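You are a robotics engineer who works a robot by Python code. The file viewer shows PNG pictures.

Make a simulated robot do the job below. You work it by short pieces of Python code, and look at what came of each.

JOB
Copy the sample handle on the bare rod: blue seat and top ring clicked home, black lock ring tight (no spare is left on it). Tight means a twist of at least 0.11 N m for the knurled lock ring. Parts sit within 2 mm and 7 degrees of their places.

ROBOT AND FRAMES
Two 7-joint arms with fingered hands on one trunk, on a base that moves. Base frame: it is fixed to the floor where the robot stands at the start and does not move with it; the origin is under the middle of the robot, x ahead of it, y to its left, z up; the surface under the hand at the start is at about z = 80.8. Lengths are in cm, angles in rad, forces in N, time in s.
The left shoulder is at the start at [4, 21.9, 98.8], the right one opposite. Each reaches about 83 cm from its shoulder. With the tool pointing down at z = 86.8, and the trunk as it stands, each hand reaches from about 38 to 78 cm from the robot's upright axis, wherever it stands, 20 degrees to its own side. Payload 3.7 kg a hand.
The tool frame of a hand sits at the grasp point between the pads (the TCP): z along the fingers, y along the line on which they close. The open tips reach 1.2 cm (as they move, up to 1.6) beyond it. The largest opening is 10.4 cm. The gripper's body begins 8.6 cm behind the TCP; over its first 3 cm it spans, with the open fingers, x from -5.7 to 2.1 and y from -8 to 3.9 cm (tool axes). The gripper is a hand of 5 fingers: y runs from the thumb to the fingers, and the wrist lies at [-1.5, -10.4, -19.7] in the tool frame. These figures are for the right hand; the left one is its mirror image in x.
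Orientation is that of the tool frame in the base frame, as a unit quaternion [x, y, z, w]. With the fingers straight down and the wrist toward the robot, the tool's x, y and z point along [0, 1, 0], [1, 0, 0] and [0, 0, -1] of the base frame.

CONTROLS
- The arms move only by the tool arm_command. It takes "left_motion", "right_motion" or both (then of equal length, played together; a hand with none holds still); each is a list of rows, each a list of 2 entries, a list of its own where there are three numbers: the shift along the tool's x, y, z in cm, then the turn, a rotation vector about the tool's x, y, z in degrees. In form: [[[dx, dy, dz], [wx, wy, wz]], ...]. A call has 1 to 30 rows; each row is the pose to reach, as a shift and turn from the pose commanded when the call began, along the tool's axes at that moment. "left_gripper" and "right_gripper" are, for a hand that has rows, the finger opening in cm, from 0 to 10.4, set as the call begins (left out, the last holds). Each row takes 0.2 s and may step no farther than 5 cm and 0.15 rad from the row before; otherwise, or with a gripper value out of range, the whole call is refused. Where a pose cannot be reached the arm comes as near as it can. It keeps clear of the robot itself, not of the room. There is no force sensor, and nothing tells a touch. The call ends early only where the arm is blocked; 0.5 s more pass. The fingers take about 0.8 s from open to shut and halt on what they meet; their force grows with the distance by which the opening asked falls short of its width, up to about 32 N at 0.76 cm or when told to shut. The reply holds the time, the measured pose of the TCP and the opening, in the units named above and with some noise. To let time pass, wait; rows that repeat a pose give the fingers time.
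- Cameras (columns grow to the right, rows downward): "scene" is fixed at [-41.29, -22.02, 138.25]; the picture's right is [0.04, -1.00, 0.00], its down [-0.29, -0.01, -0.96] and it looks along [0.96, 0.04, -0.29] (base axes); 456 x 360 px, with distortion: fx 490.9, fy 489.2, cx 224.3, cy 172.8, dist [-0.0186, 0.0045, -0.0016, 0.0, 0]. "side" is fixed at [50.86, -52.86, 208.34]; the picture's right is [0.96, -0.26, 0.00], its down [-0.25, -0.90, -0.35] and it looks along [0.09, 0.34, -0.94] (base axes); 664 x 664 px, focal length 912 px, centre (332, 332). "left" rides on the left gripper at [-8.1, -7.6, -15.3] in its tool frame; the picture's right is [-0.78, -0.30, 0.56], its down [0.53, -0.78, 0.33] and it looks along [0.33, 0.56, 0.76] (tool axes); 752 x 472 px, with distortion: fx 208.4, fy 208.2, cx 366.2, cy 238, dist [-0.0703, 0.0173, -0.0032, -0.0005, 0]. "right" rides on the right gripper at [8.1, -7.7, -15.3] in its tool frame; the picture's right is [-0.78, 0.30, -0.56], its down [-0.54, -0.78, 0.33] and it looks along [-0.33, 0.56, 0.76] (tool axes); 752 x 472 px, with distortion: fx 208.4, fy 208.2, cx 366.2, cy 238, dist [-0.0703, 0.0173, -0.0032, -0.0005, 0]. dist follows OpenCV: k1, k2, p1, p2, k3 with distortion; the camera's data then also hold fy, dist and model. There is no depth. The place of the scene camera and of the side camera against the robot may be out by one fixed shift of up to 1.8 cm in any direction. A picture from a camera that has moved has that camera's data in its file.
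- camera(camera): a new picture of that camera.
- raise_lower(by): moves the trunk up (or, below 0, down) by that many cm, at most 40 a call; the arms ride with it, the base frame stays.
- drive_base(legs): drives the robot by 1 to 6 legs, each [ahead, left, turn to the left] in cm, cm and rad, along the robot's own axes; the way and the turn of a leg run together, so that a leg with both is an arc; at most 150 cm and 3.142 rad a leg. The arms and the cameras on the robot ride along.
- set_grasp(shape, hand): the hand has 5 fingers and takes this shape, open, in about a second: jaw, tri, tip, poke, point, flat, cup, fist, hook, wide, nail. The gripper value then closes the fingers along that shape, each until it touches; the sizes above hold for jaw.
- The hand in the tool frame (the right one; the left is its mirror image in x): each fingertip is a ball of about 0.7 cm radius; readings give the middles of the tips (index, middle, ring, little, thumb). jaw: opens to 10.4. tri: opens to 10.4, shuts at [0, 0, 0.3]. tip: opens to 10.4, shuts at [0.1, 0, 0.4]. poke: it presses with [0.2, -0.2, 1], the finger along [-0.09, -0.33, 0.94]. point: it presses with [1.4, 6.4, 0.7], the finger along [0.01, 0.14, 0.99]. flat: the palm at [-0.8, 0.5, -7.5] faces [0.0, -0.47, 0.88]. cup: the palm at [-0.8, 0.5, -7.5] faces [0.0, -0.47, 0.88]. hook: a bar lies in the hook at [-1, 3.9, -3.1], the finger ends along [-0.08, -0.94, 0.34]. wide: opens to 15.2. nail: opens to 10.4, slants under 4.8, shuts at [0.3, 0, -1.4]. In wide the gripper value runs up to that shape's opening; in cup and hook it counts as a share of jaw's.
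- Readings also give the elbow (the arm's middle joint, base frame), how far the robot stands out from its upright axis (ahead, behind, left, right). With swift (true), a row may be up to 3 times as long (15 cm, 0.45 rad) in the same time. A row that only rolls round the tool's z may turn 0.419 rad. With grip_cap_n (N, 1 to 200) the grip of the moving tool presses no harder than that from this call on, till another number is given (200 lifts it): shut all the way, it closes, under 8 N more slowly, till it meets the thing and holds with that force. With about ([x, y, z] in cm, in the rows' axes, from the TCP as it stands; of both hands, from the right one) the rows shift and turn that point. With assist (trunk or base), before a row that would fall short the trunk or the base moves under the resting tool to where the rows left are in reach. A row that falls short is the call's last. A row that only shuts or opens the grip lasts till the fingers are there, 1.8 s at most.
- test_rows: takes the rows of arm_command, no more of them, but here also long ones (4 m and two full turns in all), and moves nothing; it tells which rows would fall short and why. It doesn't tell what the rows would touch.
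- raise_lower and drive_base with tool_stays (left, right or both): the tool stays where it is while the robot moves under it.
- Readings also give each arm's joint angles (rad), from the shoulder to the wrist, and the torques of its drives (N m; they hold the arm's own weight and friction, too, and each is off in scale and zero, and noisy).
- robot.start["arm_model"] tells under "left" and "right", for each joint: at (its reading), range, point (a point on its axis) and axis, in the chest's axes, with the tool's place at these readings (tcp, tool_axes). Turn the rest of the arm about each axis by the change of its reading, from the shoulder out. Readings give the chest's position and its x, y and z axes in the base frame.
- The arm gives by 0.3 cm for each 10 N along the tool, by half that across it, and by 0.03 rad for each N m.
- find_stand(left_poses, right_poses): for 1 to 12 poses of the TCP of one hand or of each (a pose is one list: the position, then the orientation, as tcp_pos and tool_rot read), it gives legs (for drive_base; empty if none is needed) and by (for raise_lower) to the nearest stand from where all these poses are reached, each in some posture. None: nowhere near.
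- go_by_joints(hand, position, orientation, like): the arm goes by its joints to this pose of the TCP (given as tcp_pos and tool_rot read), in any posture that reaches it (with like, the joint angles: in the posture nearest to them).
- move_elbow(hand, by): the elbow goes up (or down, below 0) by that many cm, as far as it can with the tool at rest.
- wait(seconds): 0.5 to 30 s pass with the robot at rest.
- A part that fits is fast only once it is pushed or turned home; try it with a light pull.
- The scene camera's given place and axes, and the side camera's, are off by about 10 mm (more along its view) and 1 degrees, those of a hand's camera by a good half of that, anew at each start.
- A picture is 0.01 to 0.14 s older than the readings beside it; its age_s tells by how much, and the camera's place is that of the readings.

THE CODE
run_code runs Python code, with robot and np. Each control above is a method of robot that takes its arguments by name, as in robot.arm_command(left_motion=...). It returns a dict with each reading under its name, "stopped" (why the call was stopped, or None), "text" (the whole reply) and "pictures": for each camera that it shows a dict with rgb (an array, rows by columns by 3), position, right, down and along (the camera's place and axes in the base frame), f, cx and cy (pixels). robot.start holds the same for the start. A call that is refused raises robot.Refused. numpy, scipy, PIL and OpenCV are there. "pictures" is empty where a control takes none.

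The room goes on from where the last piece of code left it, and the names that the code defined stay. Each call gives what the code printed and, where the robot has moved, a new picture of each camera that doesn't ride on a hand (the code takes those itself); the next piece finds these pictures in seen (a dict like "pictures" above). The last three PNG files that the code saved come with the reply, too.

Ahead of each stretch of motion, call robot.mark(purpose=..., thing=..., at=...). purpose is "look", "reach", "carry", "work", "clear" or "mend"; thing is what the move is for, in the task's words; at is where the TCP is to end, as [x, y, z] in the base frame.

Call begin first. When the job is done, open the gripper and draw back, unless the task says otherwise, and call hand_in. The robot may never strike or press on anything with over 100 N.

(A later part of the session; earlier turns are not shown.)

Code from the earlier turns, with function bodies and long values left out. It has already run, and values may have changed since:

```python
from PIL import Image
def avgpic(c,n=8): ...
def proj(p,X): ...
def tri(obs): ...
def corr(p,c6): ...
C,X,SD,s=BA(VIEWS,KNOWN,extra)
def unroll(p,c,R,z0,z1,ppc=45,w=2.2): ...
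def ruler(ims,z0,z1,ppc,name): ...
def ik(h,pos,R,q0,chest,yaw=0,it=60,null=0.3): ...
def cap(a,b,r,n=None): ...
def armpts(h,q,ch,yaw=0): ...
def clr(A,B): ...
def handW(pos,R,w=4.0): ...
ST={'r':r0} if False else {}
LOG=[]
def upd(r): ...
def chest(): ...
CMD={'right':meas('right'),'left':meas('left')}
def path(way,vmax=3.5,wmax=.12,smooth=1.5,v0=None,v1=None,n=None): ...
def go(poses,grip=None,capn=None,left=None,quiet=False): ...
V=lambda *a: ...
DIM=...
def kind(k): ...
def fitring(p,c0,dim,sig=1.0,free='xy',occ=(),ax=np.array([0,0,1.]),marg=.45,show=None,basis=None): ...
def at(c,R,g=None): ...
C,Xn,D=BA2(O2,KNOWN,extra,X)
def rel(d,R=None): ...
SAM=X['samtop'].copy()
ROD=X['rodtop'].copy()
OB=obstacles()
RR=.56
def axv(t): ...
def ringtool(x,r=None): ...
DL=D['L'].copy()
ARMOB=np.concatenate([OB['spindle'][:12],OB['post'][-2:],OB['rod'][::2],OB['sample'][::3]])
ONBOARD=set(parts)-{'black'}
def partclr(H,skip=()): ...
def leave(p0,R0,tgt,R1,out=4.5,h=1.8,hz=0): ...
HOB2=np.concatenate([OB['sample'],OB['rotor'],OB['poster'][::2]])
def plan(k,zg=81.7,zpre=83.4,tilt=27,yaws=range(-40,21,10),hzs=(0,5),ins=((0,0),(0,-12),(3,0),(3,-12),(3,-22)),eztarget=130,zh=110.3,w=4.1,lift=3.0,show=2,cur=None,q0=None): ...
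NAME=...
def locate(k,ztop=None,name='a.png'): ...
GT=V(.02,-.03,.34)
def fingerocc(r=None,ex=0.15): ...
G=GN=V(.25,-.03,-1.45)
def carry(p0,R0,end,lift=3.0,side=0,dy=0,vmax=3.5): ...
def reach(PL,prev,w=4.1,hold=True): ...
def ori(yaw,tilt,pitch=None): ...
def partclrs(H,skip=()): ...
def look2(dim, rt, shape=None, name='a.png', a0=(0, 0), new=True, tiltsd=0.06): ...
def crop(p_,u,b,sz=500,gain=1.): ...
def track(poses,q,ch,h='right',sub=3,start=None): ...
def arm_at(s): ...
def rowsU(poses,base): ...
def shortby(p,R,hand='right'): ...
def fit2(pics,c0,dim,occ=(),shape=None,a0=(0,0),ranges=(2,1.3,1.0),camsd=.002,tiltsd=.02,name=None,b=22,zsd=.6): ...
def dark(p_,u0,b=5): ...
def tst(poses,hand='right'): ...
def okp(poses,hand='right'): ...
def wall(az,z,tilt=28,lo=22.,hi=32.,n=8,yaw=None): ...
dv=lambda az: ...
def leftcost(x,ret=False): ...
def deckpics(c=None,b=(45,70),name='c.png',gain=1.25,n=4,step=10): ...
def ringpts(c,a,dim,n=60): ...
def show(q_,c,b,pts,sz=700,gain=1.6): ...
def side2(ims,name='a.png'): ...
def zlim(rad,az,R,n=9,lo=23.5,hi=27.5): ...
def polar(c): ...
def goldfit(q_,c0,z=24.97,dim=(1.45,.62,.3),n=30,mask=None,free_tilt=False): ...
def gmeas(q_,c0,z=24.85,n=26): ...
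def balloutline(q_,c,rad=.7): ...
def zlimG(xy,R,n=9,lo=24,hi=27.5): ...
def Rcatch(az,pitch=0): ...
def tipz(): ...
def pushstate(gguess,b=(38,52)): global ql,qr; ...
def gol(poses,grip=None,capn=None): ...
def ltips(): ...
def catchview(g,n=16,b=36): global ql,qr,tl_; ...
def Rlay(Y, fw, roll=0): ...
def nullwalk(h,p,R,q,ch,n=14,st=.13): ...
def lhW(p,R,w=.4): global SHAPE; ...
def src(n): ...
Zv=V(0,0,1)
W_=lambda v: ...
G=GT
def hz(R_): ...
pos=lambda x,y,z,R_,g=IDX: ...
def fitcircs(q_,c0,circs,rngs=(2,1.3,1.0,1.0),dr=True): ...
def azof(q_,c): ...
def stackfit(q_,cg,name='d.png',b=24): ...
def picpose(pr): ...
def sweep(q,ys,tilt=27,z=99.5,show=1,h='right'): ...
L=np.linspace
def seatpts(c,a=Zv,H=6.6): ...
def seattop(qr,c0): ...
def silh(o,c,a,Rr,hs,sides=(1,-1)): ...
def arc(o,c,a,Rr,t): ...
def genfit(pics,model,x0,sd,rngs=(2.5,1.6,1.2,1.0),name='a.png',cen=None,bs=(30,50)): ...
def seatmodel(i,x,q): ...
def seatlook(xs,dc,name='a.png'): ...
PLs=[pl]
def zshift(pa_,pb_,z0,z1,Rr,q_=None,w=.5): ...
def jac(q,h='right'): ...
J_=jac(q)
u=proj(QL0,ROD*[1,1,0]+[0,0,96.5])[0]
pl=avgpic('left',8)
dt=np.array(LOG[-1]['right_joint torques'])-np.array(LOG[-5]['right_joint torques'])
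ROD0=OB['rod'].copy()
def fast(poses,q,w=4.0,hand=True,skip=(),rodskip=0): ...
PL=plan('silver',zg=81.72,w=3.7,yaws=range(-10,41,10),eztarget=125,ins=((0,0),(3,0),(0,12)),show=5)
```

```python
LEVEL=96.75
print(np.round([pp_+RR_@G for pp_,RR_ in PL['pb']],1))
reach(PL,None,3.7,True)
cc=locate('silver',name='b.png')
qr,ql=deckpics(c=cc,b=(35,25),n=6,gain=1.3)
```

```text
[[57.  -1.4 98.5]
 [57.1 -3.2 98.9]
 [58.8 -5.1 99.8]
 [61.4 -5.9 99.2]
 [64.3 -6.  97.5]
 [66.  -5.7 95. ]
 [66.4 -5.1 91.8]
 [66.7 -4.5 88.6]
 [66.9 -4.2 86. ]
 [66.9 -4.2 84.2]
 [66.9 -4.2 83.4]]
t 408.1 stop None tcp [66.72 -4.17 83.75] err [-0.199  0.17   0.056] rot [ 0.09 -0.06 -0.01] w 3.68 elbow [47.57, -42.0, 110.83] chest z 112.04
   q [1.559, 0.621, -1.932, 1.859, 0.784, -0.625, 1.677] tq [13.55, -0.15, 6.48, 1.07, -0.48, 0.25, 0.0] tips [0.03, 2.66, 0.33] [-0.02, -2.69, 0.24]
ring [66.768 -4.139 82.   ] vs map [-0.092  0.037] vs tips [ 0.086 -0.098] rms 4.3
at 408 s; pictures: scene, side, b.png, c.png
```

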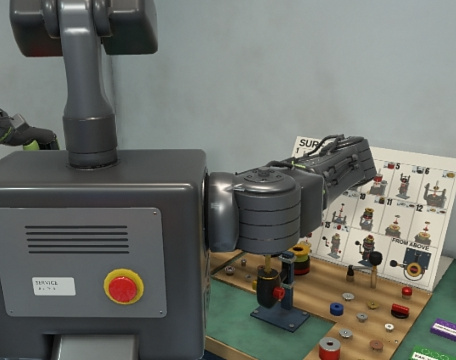

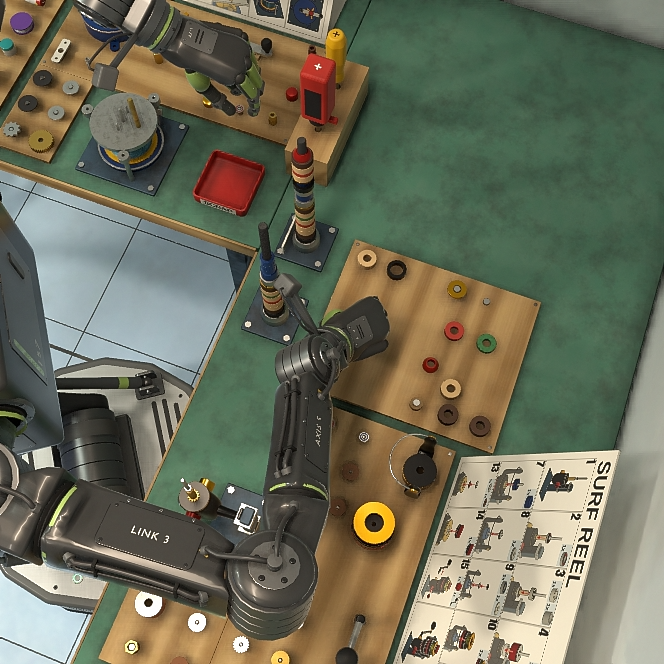

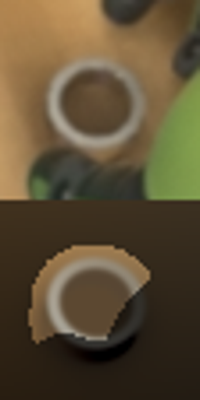

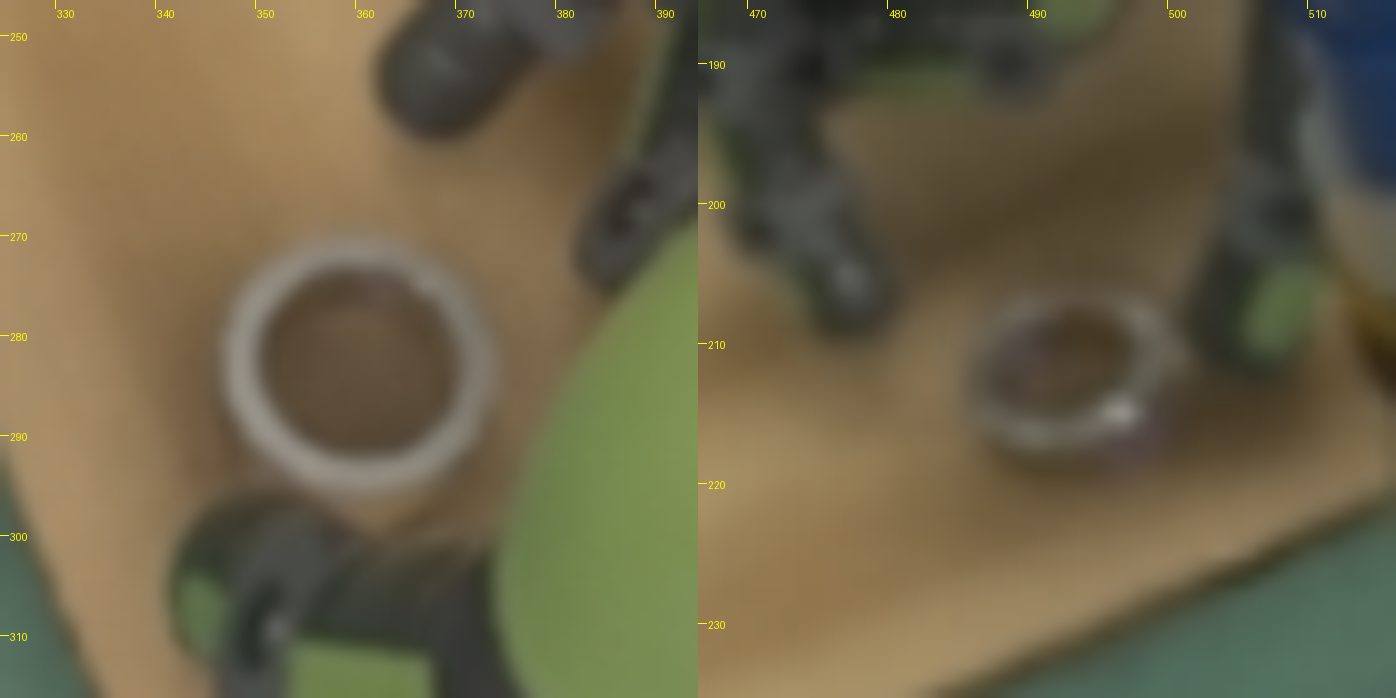

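```python
def topmodel(Ro,Ri):
    def m(i,x,q):
        o=q['position']; return [arc(o,x[:3],Zv,x[3],L(0,6.2,40)),arc(o,x[:3],Zv,x[4],L(0,6.2,30))]
    return m
print(tri([(qr,np.array([360.3,282.8])),(ql,np.array([493,211.6]))]))
xh,e=genfit([qr,ql],topmodel(1.35,1.02),np.r_[cc,1.35,1.02],[.3,.3,.4,.05,.05],bs=(22,14)); print(xh,e[:5])
pr=ST['pics'][0]; p,R=picpose(pr); ex,ey=hz(R); a=p+R@V(.03,-.03,.35); print('rel tips',(xh[:3]-a)@ex,(xh[:3]-a)@ey,a)
```

```text
(array([66.781, -4.114, 81.873]), [array([-0.,  0.]), array([-0., -0.])])
[66.848 -4.115 81.818  1.337  1.006  0.008 -0.015 -0.026  0.015  0.014  0.004] [0.103 0.08  0.169 0.012 0.011]
rel tips -0.10653905246532577 0.2441193305969584 [66.589 -4.051 83.329]
at 408 s; pictures: a.png
```

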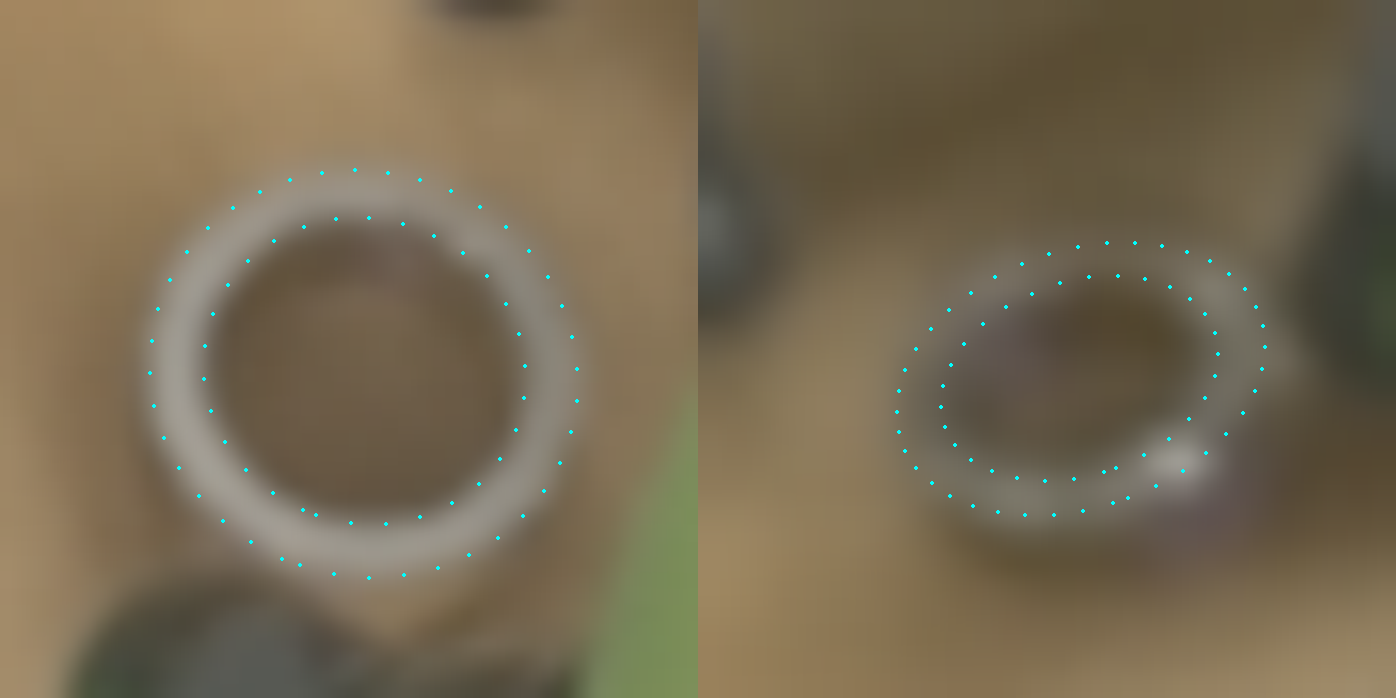

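```python
d=ex*(-.11)+ey*.13+[0,0,81.68-83.37]
go([rel(d*[1,1,.45]),rel(d*[1,1,.85]),rel(d)],quiet=True); print('tip z',tipz(),ST['r']['right_joint torques'])
r=go([CMD['right']]*3,grip=2.1,capn=5); t=np.array(r['right_fingertips']); print('gap',np.linalg.norm(t[0]-t[4]))
pr=avgpic('right',5); qr=corr(pr,C['right']); p,R=picpose(pr); PR0=pr
c0=V(66.77,-4.13,82.0); c1=fitring(qr,c0,DIM['silver'],.7,'xy',occ=fingerocc())[0]
xs_,pts=fitcircs(qr,c1,[(0,1.34,azof(qr,c1)+np.pi+L(-2.2,2.2,30),1),(0,1.01,L(0,6.2,30),0)]); ch_=V(xs_[0],xs_[1],82.0)
a=p+R@V(.03,-.03,.35); print('rel tips',(ch_-a)@ex,(ch_-a)@ey,a); rt=R.T@(ch_-p); print(rt)
Image.fromarray(show(qr,ch_,26,pts,700,1.6)).save('b.png')
```

```text
tip z 81.778773747651 [13.88, -0.13, 6.04, 1.38, -0.33, 0.27, -0.08]
t 410.3 stop None tcp [66.8  -4.34 82.01] err [-0.266  0.086  0.006] rot [ 0.18  0.05 -0.06] w 2.33 elbow [47.71, -41.92, 109.44] chest z 112.04
   q [1.511, 0.618, -1.927, 1.831, 0.74, -0.611, 1.681] tq [13.57, -0.46, 5.83, 1.34, -0.37, 0.29, -0.06] tips [0.04, 1.76, 0.44] [0.07, -1.94, 0.37]
gap 3.7007837007855513
rel tips 0.07288308264511792 -0.008780828679309762 [66.852 -4.104 81.594]
[ 0.281 -0.039  0.022]
at 410 s; pictures: scene, side, a.png, b.png
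```

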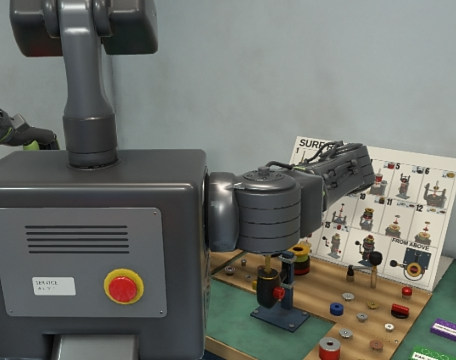

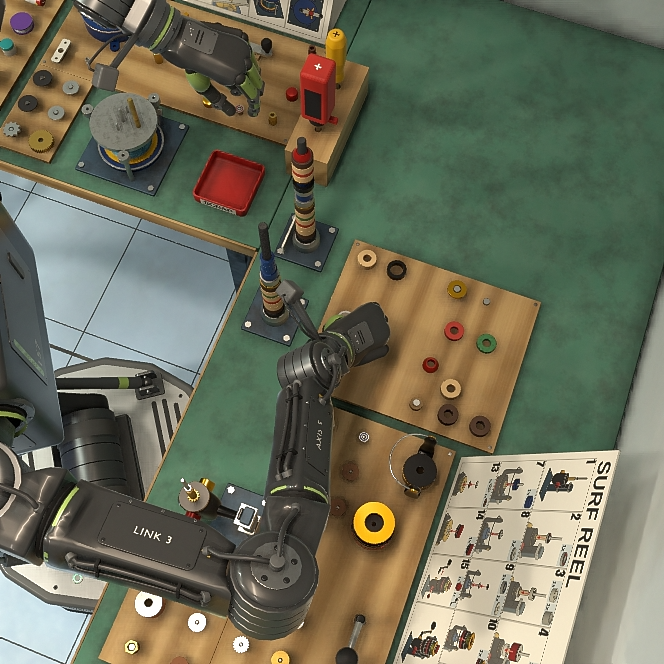

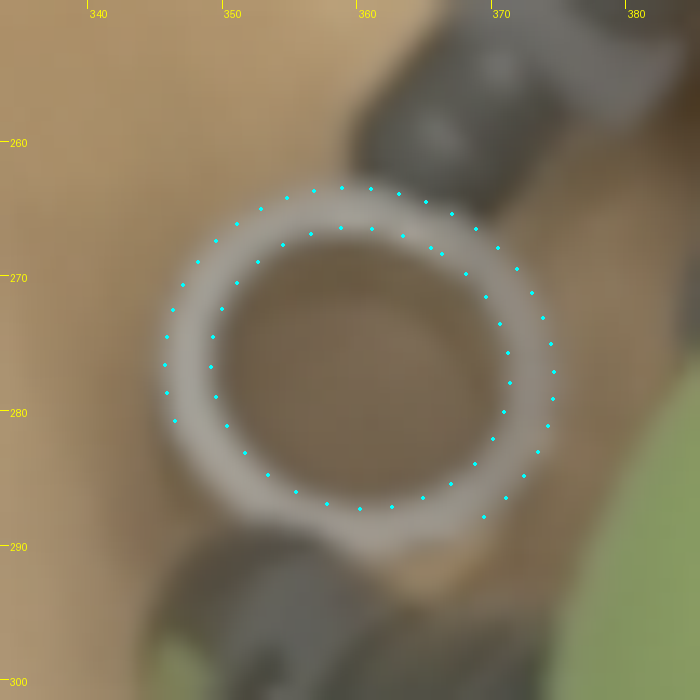

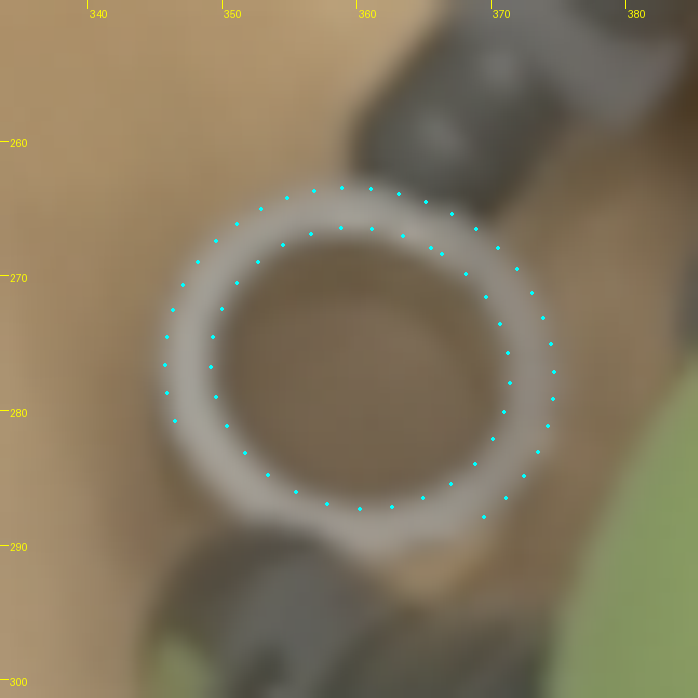

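```python
def hover2(PL,rt,h,zend,gap=.5,Rr=None,err=V(-.25,.05,.0),skip=()):
    k=PL['k']; Rr=ori(-5,PL['tilt']) if Rr is None else Rr
    end=(V(ROD[0],ROD[1],ROD[2]+gap+h)-Rr@rt-err,Rr)
    pc=carry(*CMD['right'],end,side=PL['side'],dy=PL['dy'],lift=PL['lift'])
    q,b=fast(pc,np.array(ST['r']['right_joint angles']),3,skip=(k,))
    top=min(clr(np.r_[handW(p,R,3),[np.r_[p+R@rt-[0,0,h/2],min(.8,h/2)]]],OB['rod']) for p,R in pc[:-2])
    print(len(pc),b,'over top %.1f'%top); assert b['er']<.2 and b['arm']>2 and b['rod']>1.2 and top>.6
    robot.mark(purpose='carry',thing=NAME[kind(k)],at=np.round(V(ROD[0],ROD[1],zend)-Rr@rt,1).tolist())
    ONBOARD.discard(k); return go(pc)
VC=3.5
rt=rt+V(-.04,0,.06)
hover2(PL,rt,1.2,97.95)
x=look2(DIM['silver'],rt,dict(lead=.1),name='a.png')
```

```text
14 {'arm': 6.6, 'rod': 2.9, 'hand': 11.0, 'part': 6.95, 'mg': 0.37, 'q6': 0.61, 'er': 0.0, 'ez': 130.0} over top 1.8
t 413.6 stop None tcp [ 56.79  -0.39 110.55] err [-0.349  0.093 -0.002] rot [-0.14  0.16  0.2 ] w 2.44 elbow [43.56, -38.99, 129.86] chest z 112.27
   q [2.243, 0.525, -1.696, 2.152, 1.426, -1.154, 2.007] tq [10.5, -1.54, 5.05, -2.94, -0.71, 0.05, -0.01] tips [0.04, 1.76, 0.44] [-0.03, -2.01, 0.32]
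ring off [ 0.012 -0.051] gap 0.34 tilt [ 0.3 -0.3] shift [0. 0. 0.] sc 3.46 cam [ 0.06 -0.   -0.02] [-0.01 -0.01 -0.02] dims [-0.02  0.01  0.01] [-0.04 -0.    0.01] kin [-0.1   0.07]
at 414 s; pictures: scene, side, a.png
```

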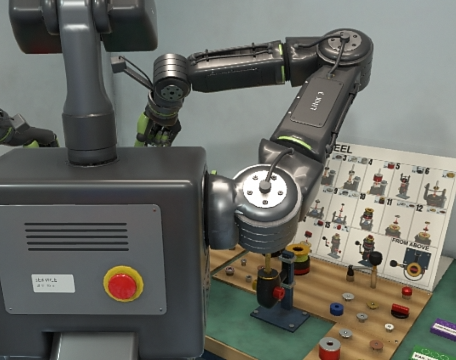

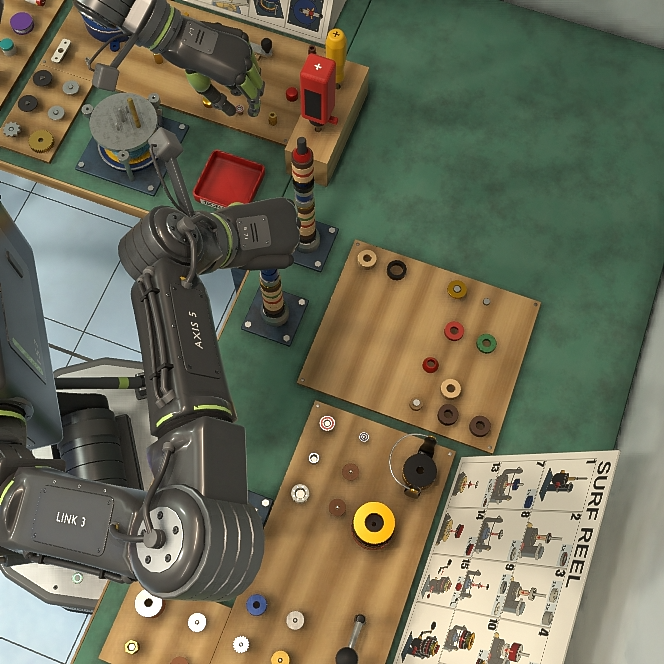

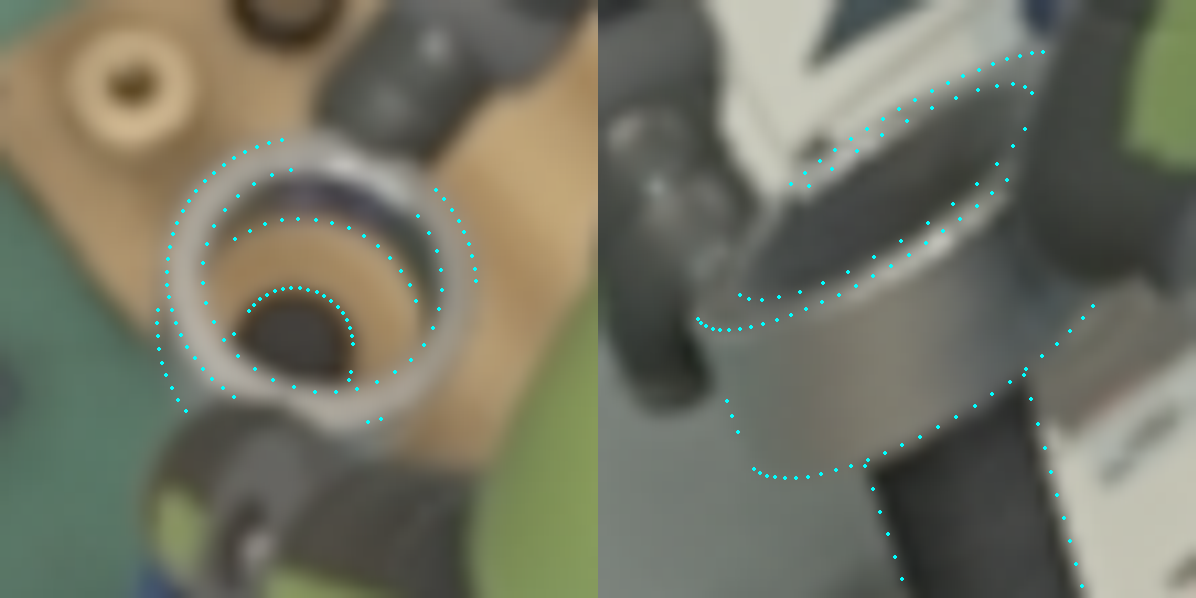

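```python
rt=ringtool(x); dz=x[2]-1.2-100.95
pa=path([CMD['right'],rel([0,.03,-dz])],vmax=2.8,v0=.6,v1=.3); r=go(pa)
def hoodmodel(dim,ztop):
    Ro,Ri,h=dim
    def m(i,x,q):
        c=x[:3]; a=axv(x[3:5]); o=q['position']; r0=ROD*[1,1,0]; ro,ri,rs,zt=x[5:9]
        if i==0: return [arc(o,c,a,ro,np.r_[L(.9,2.2,14),L(-2.0,-.9,12)]),arc(o,c,a,ri,np.r_[L(-2.3,2.3,30)]),silh(o,r0,Zv,RR,L(c[2]+.6,c[2]+5,20),(-1,)),silh(o,r0,Zv,RR,L(c[2]+.6,c[2]+2.5,10),(1,))]
        return [arc(o,c,a,ro,L(-1.6,.9,24)),arc(o,c,a,ri,L(-1.6,1.6,24)),arc(o,c-h*a,a,ro,L(-1.3,1.0,24)),silh(o,r0,Zv,RR,L(c[2]+1.5,c[2]+6,30)),silh(o,r0,Zv,rs,L(97.2,min(c[2]-h-1.6,99.5),14))]
    return m
def nlook(dim,c0,name='a.png',new=True,bs=(28,34)):
    if new: ST['pics']=(avgpic('right',5),avgpic('left',5))
    pr,pl=ST['pics']; qr=corr(pr,C['right']); ql=corr(pl,C['left']+DL+V(.055,-.08,0,-.001,.002,-.002))
    x,e=genfit([qr,ql],hoodmodel(dim,100.4),np.r_[c0,0,0,dim[0],dim[1],.96,100.4],[.25,.25,.3,.06,.06,.02,.02,.02,.1],cen=c0-[0,0,.6],bs=bs,name=name)
    print('off',np.round(x[:2]-ROD[:2],3),'top %.2f bottom %.2f'%(x[2],x[2]-dim[2]),'tilt',np.round(np.degrees(x[3:5]),1),'dims',np.round(x[5:8],2),'cams',np.round(x[9:],2),'sd',np.round(e[:3],3)); return x
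xh=nlook(DIM['silver'],x[:3]+[0,.03,-dz])
```

```text
t 415.0 stop None tcp [ 57.01  -0.34 102.3 ] err [-0.129  0.113  0.022] rot [0.02 0.15 0.2 ] w 2.45 elbow [46.1, -38.46, 126.54] chest z 112.29
   q [2.094, 0.497, -1.82, 2.26, 1.129, -1.117, 2.201] tq [10.98, -1.39, 4.98, -1.14, -0.85, -0.16, 0.02] tips [0.0, 1.74, 0.42] [-0.03, -2.01, 0.32]
off [ 0.234 -0.039] top 102.03 bottom 100.83 tilt [-3.9  3.9] dims [1.34 1.01 0.95] cams [ 0.11 -0.18 -0.    0.13  0.    0.03] sd [0.017 0.013 0.097]
at 415 s; pictures: scene, side, a.png
```

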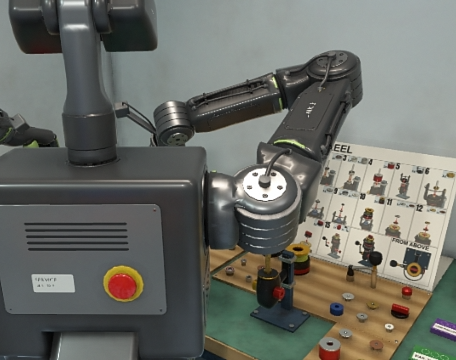

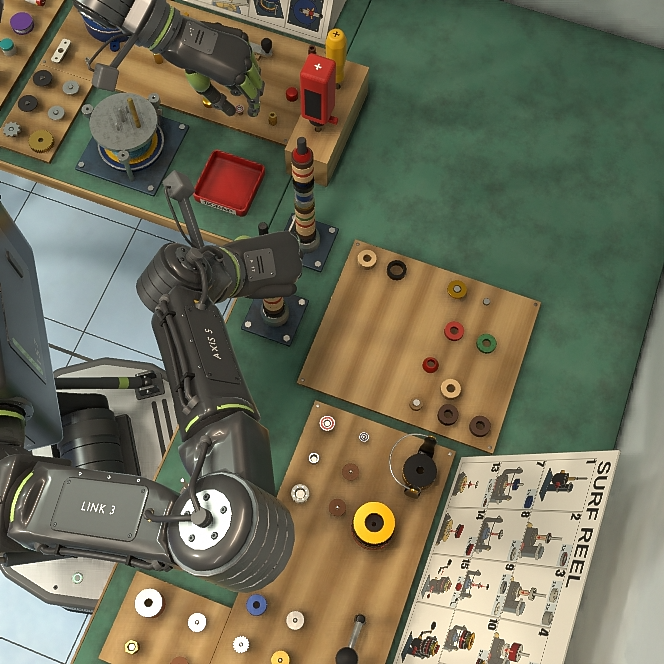

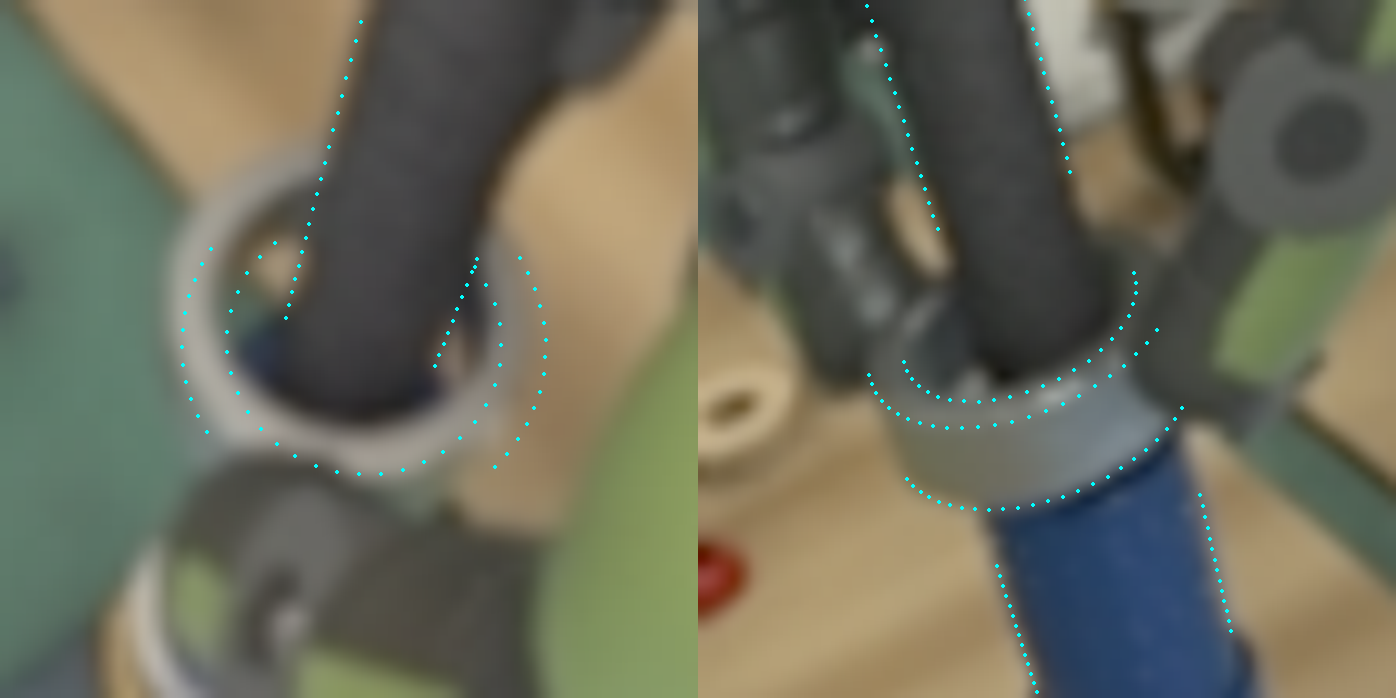

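```python
RTC=V(0.281,-0.039,0.022)
p,R=picpose(ST['pics'][0]); c0=p+R@RTC; print(c0-ROD)
xh=nlook(DIM['silver'],c0,new=False)
```

```text
[ 0.076  0.105 -6.533]
off [0.158 0.125] top 102.36 bottom 101.16 tilt [1.  3.5] dims [1.33 1.01 0.94] cams [ 0.05  0.02  0.04  0.05 -0.11 -0.02] sd [0.017 0.009 0.095]
at 415 s; pictures: a.png
```

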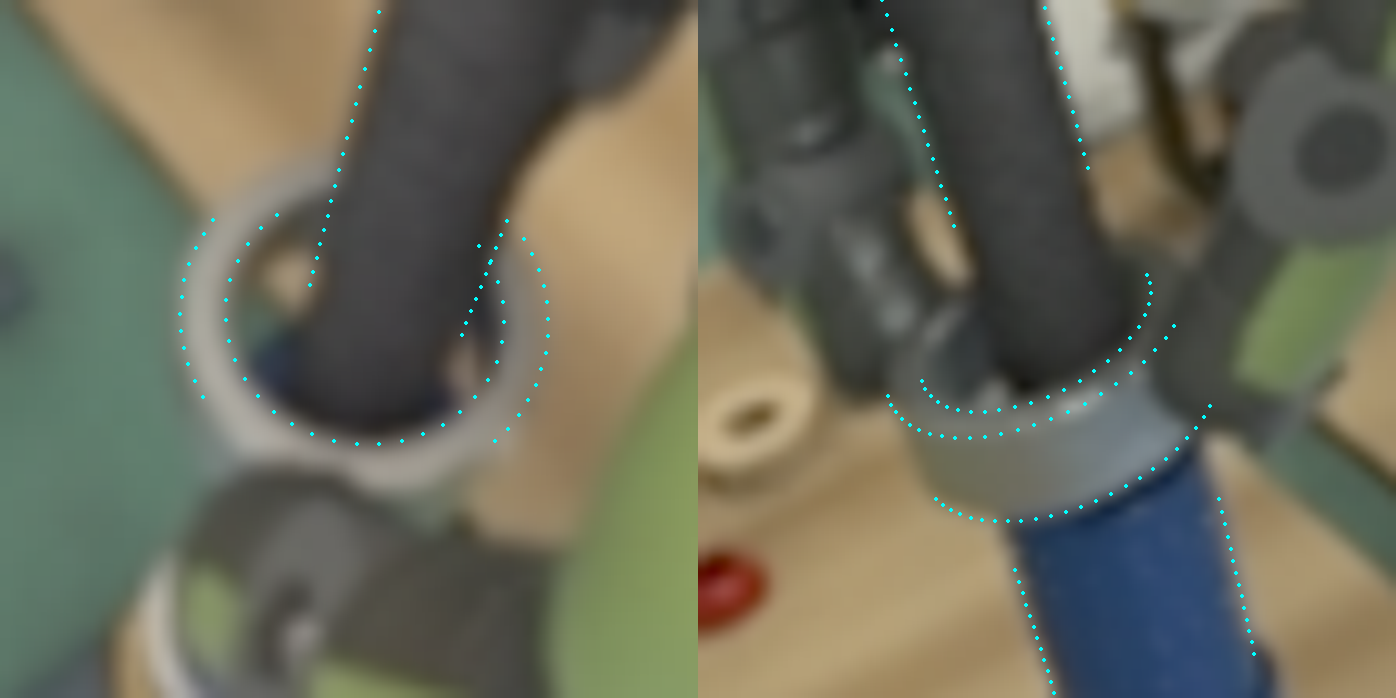

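```python
d=V(-.15,-.1,0)
r=go([rel(d+[0,0,-.2]),rel(d+[0,0,-.5]),rel(d+[0,0,-.8]),rel(d+[0,0,-1.15]),rel(d+[0,0,-1.5])])
PRp=ST['pics'][0]; ST['pics']=(avgpic('right',5),avgpic('left',5)); pr,pl=ST['pics']; p,R=picpose(pr)
print(p+R@RTC-ROD*[1,1,0])
u=proj(corr(pl,C['left']+DL),ROD*[1,1,0]+[0,0,100])[0]
side2([crop(PRp,(361,278),28,600,1.6),crop(pr,(361,278),28,600,1.6),crop(pl,u,34,600,1.6)],'d.png')
```

```text
t 416.3 stop None tcp [ 56.81  -0.57 100.7 ] err [-0.179 -0.017 -0.078] rot [-0.07  0.08  0.18] w 2.45 elbow [46.54, -38.13, 125.6] chest z 112.28
   q [2.058, 0.494, -1.84, 2.278, 1.068, -1.122, 2.234] tq [11.69, -0.91, 4.92, -1.2, -0.79, -0.12, 0.01] tips [0.0, 1.74, 0.42] [-0.05, -1.82, 0.32]
[ -0.131  -0.074 100.807]
at 416 s; pictures: scene, side, d.png
```

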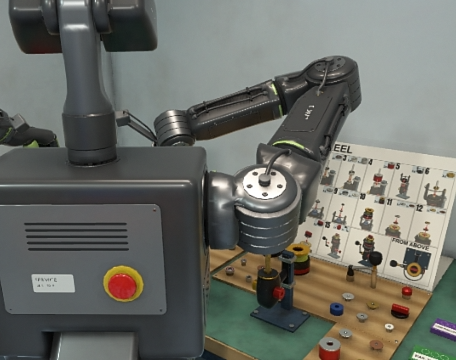

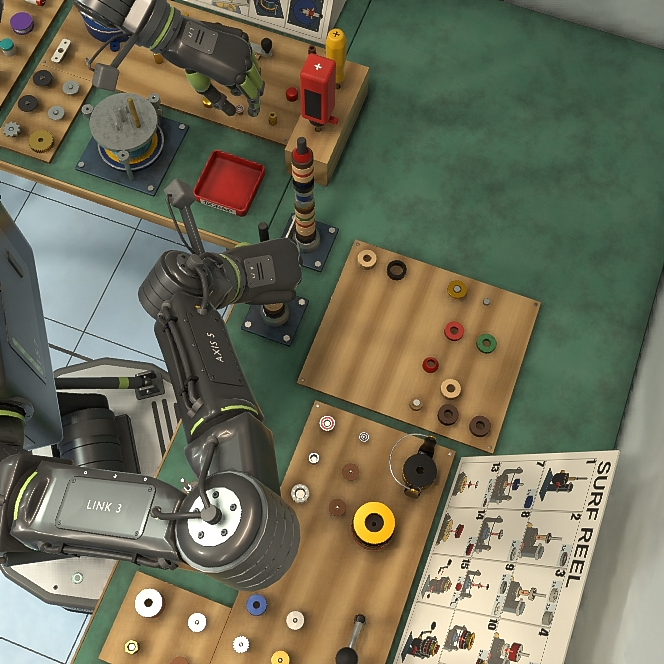

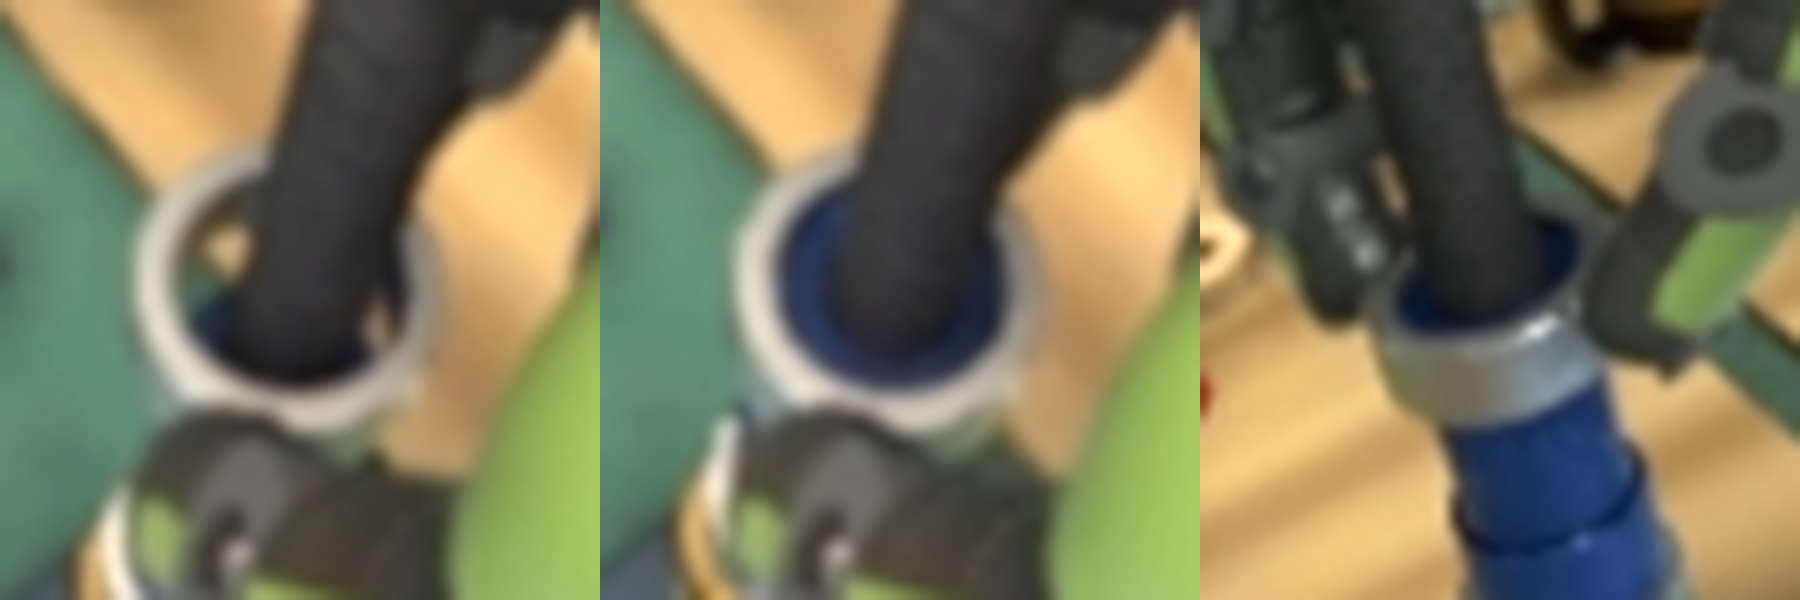

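```python
r=go(path([CMD['right'],rel([.03,.03,-2.65])],vmax=1.5,v0=.5,v1=.3))
pl=avgpic('left',8); ql=corr(pl,C['left']+DL); pr=avgpic('right',4)
ruler([unroll(ql,ROD,1.33,92,102,60),unroll(ql,V(*SAM[:2],0),1.33,92,102,60)],92,102,60,'b.png')
side2([crop(pr,(361,278),28,600,1.6),crop(pl,proj(ql,ROD*[1,1,0]+[0,0,97.5])[0],34,600,1.6)],'d.png')
print(X['lock'],X['corkA'])
```

```text
t 417.3 stop None tcp [56.83 -0.4  98.13] err [-0.189  0.123  0.002] rot [-0.17 -0.02  0.24] w 2.45 elbow [47.29, -37.55, 124.03] chest z 112.39
   q [2.009, 0.478, -1.887, 2.29, 0.969, -1.119, 2.288] tq [11.28, -1.09, 5.17, -0.57, -0.79, -0.23, 0.03] tips [0.0, 1.74, 0.42] [-0.05, -1.82, 0.32]
[76.567  1.827 81.58 ] [72.624  4.623 81.818]
at 417 s; pictures: scene, side, b.png, d.png
```

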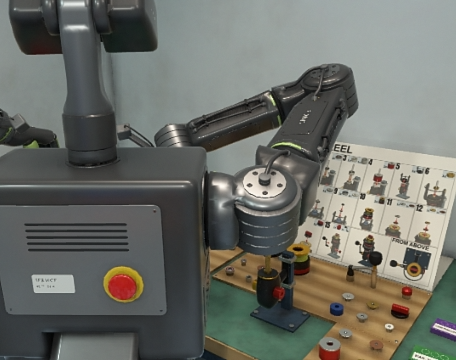

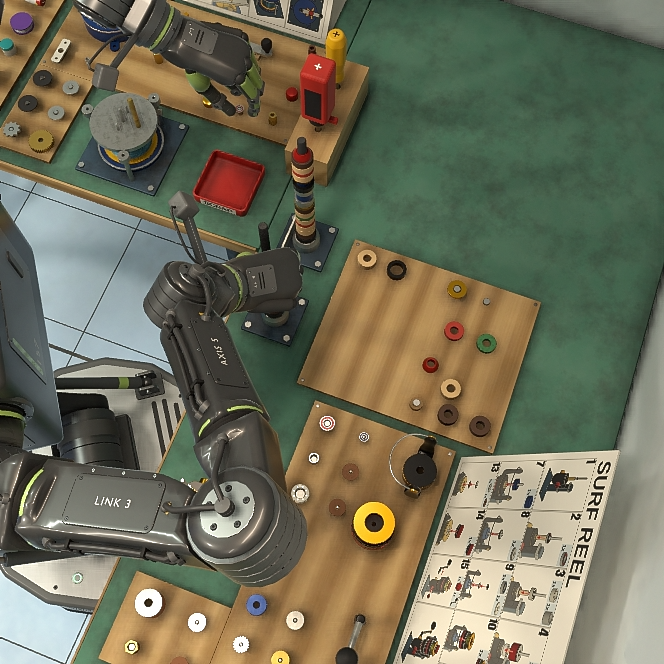

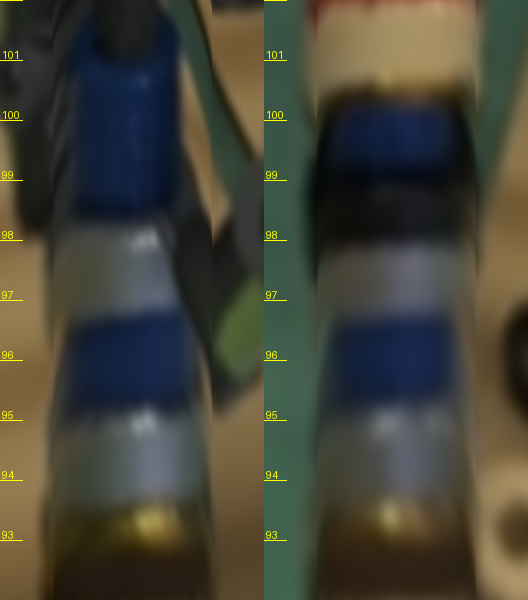

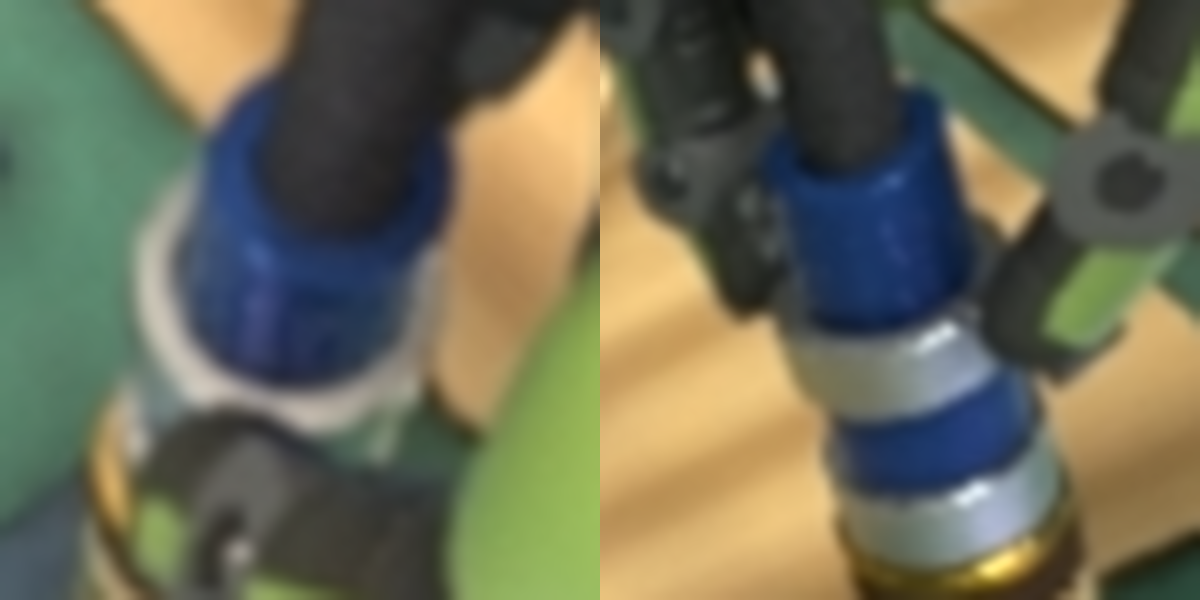

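```python
LEVEL=97.95; q0=np.array(ST['r']['right_joint angles'])
for yaw in (-10,0,10,20):
    R1=ori(yaw,28); pb=leave(*CMD['right'],V(76.57+.2,1.83,83.6),R1,hz=2)
    q1,a=fast(pb,q0,3.7,skip=('lock',),rodskip=1)
    SHAPE='nail'; G=GN
    g=at(V(76.57,1.83,81.5),R1); q2,b=fast([g],q1,3.9,skip=('lock',))
    pc=carry(*g,at(V(*ROD[:2],110.2),ori(30,28))); q3,c_=fast(pc,q2,3,skip=('lock',))
    print(yaw,a,'\n  ',b,partclrs(handW(*g,3.9),skip=('lock',)),'\n  ',c_,np.round(q3,2)); SHAPE='tip'; G=GT
```

```text
-10 {'arm': 4.7, 'rod': 2.7, 'hand': 4.9, 'part': 1.4, 'mg': 0.19, 'q6': 0.72, 'er': 0.0, 'ez': 112.6} 
   {'arm': 2.9, 'rod': 6.6, 'hand': 4.3, 'part': 0.19, 'mg': 0.53, 'q6': 0.69, 'er': 0.0, 'ez': 110.0} {'corkA': 0.19} 
   {'arm': 3.1, 'rod': 2.6, 'hand': 4.2, 'part': 0.67, 'mg': 0.51, 'q6': 0.7, 'er': 0.0, 'ez': 125.0} [ 2.07  0.64 -1.7   2.    1.75 -0.81  1.08]
0 {'arm': 5.0, 'rod': 2.8, 'hand': 6.2, 'part': 1.64, 'mg': 0.19, 'q6': 0.54, 'er': 0.0, 'ez': 112.9} 
   {'arm': 3.1, 'rod': 8.5, 'hand': 5.5, 'part': 0.86, 'mg': 0.52, 'q6': 0.51, 'er': 0.0, 'ez': 110.1} {'corkA': 0.86} 
   {'arm': 3.6, 'rod': 2.7, 'hand': 5.4, 'part': 1.13, 'mg': 0.51, 'q6': 0.52, 'er': 0.0, 'ez': 125.9} [ 2.11  0.63 -1.75  2.    1.78 -0.77  1.07]
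10 {'arm': 5.3, 'rod': 2.8, 'hand': 7.6, 'part': 1.95, 'mg': 0.19, 'q6': 0.37, 'er': 0.0, 'ez': 113.4} 
   {'arm': 3.6, 'rod': 8.3, 'hand': 6.9, 'part': 1.36, 'mg': 0.46, 'q6': 0.33, 'er': 0.0, 'ez': 110.9} {} 
   {'arm': 4.1, 'rod': 2.9, 'hand': 6.7, 'part': 1.55, 'mg': 0.46, 'q6': 0.34, 'er': 0.0, 'ez': 127.0} [ 2.16  0.62 -1.81  2.    1.81 -0.73  1.06]
20 {'arm': 4.0, 'rod': 2.9, 'hand': 9.1, 'part': 2.3, 'mg': 0.19, 'q6': 0.4, 'er': 0.0, 'ez': 111.2} 
   {'arm': 2.4, 'rod': 8.6, 'hand': 8.4, 'part': 1.82, 'mg': 0.57, 'q6': 0.34, 'er': 0.0, 'ez': 109.0} {} 
   {'arm': 2.9, 'rod': 3.0, 'hand': 8.1, 'part': 1.91, 'mg': 0.5, 'q6': 0.35, 'er': 0.0, 'ez': 128.3} [ 2.22  0.61 -1.88  2.    1.86 -0.68  1.04]
at 417 s; pictures: none, as the robot has not moved
```

```python
R1=ori(2,28); pb=leave(*CMD['right'],V(76.57+.2,1.83+.6,83.7),R1,hz=2)
q1,a=fast(pb,q0,3.7,skip=('lock',),rodskip=1); print(a); assert a['arm']>2.5 and a['part']>.8
robot.mark(purpose='reach',thing='black lock ring',at=np.round(at(V(76.57,1.83,81.5),R1,GN)[0],1).tolist())
r=go([CMD['right']]+pb,grip=3.9)
r=upd(robot.set_grasp(shape='nail',hand='right')); SHAPE='nail'; G=GN
qr,ql=deckpics(c=V(76.57,1.83,81.5),b=(40,22),n=6,gain=1.5); pr=ST['pics'][0]; p,R=picpose(pr)
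cc=fitring(qr,V(76.57,1.83,81.75),DIM['lock'],.7,'xy',occ=fingerocc())[0]; print(cc,p+R@G,r['right_gripper_width'])
print('corkA',fitring(qr,V(72.62,4.62,82.04),DIM['cork'],.7,'xy',occ=fingerocc())[0])
side2([show(qr,cc,22,ringpts(cc,Zv,DIM['lock']),700,1.8),show(ql,cc,14,ringpts(cc,Zv,DIM['lock'],30),700,1.8)],'d.png')
```

```text
{'arm': 5.0, 'rod': 2.8, 'hand': 5.9, 'part': 1.43, 'mg': 0.19, 'q6': 0.51, 'er': 0.0, 'ez': 113.0}
t 421.2 stop None tcp [76.69  2.16 84.04] err [-0.116 -0.094  0.049] rot [-0.18 -0.18  0.04] w 4.01 elbow [51.91, -31.17, 113.11] chest z 112.07
   q [1.634, 0.257, -2.051, 1.382, 0.991, -0.517, 1.744] tq [16.71, -1.05, 5.54, -0.55, -0.28, 0.43, -0.07] tips [-0.02, 2.68, 0.42] [-0.02, -2.77, 0.35]
[76.5    1.809 81.75 ] [76.667  1.807 85.245] 9.2
corkA [72.598  4.577 82.04 ]
at 428 s; pictures: scene, side, c.png, a.png, d.png
```

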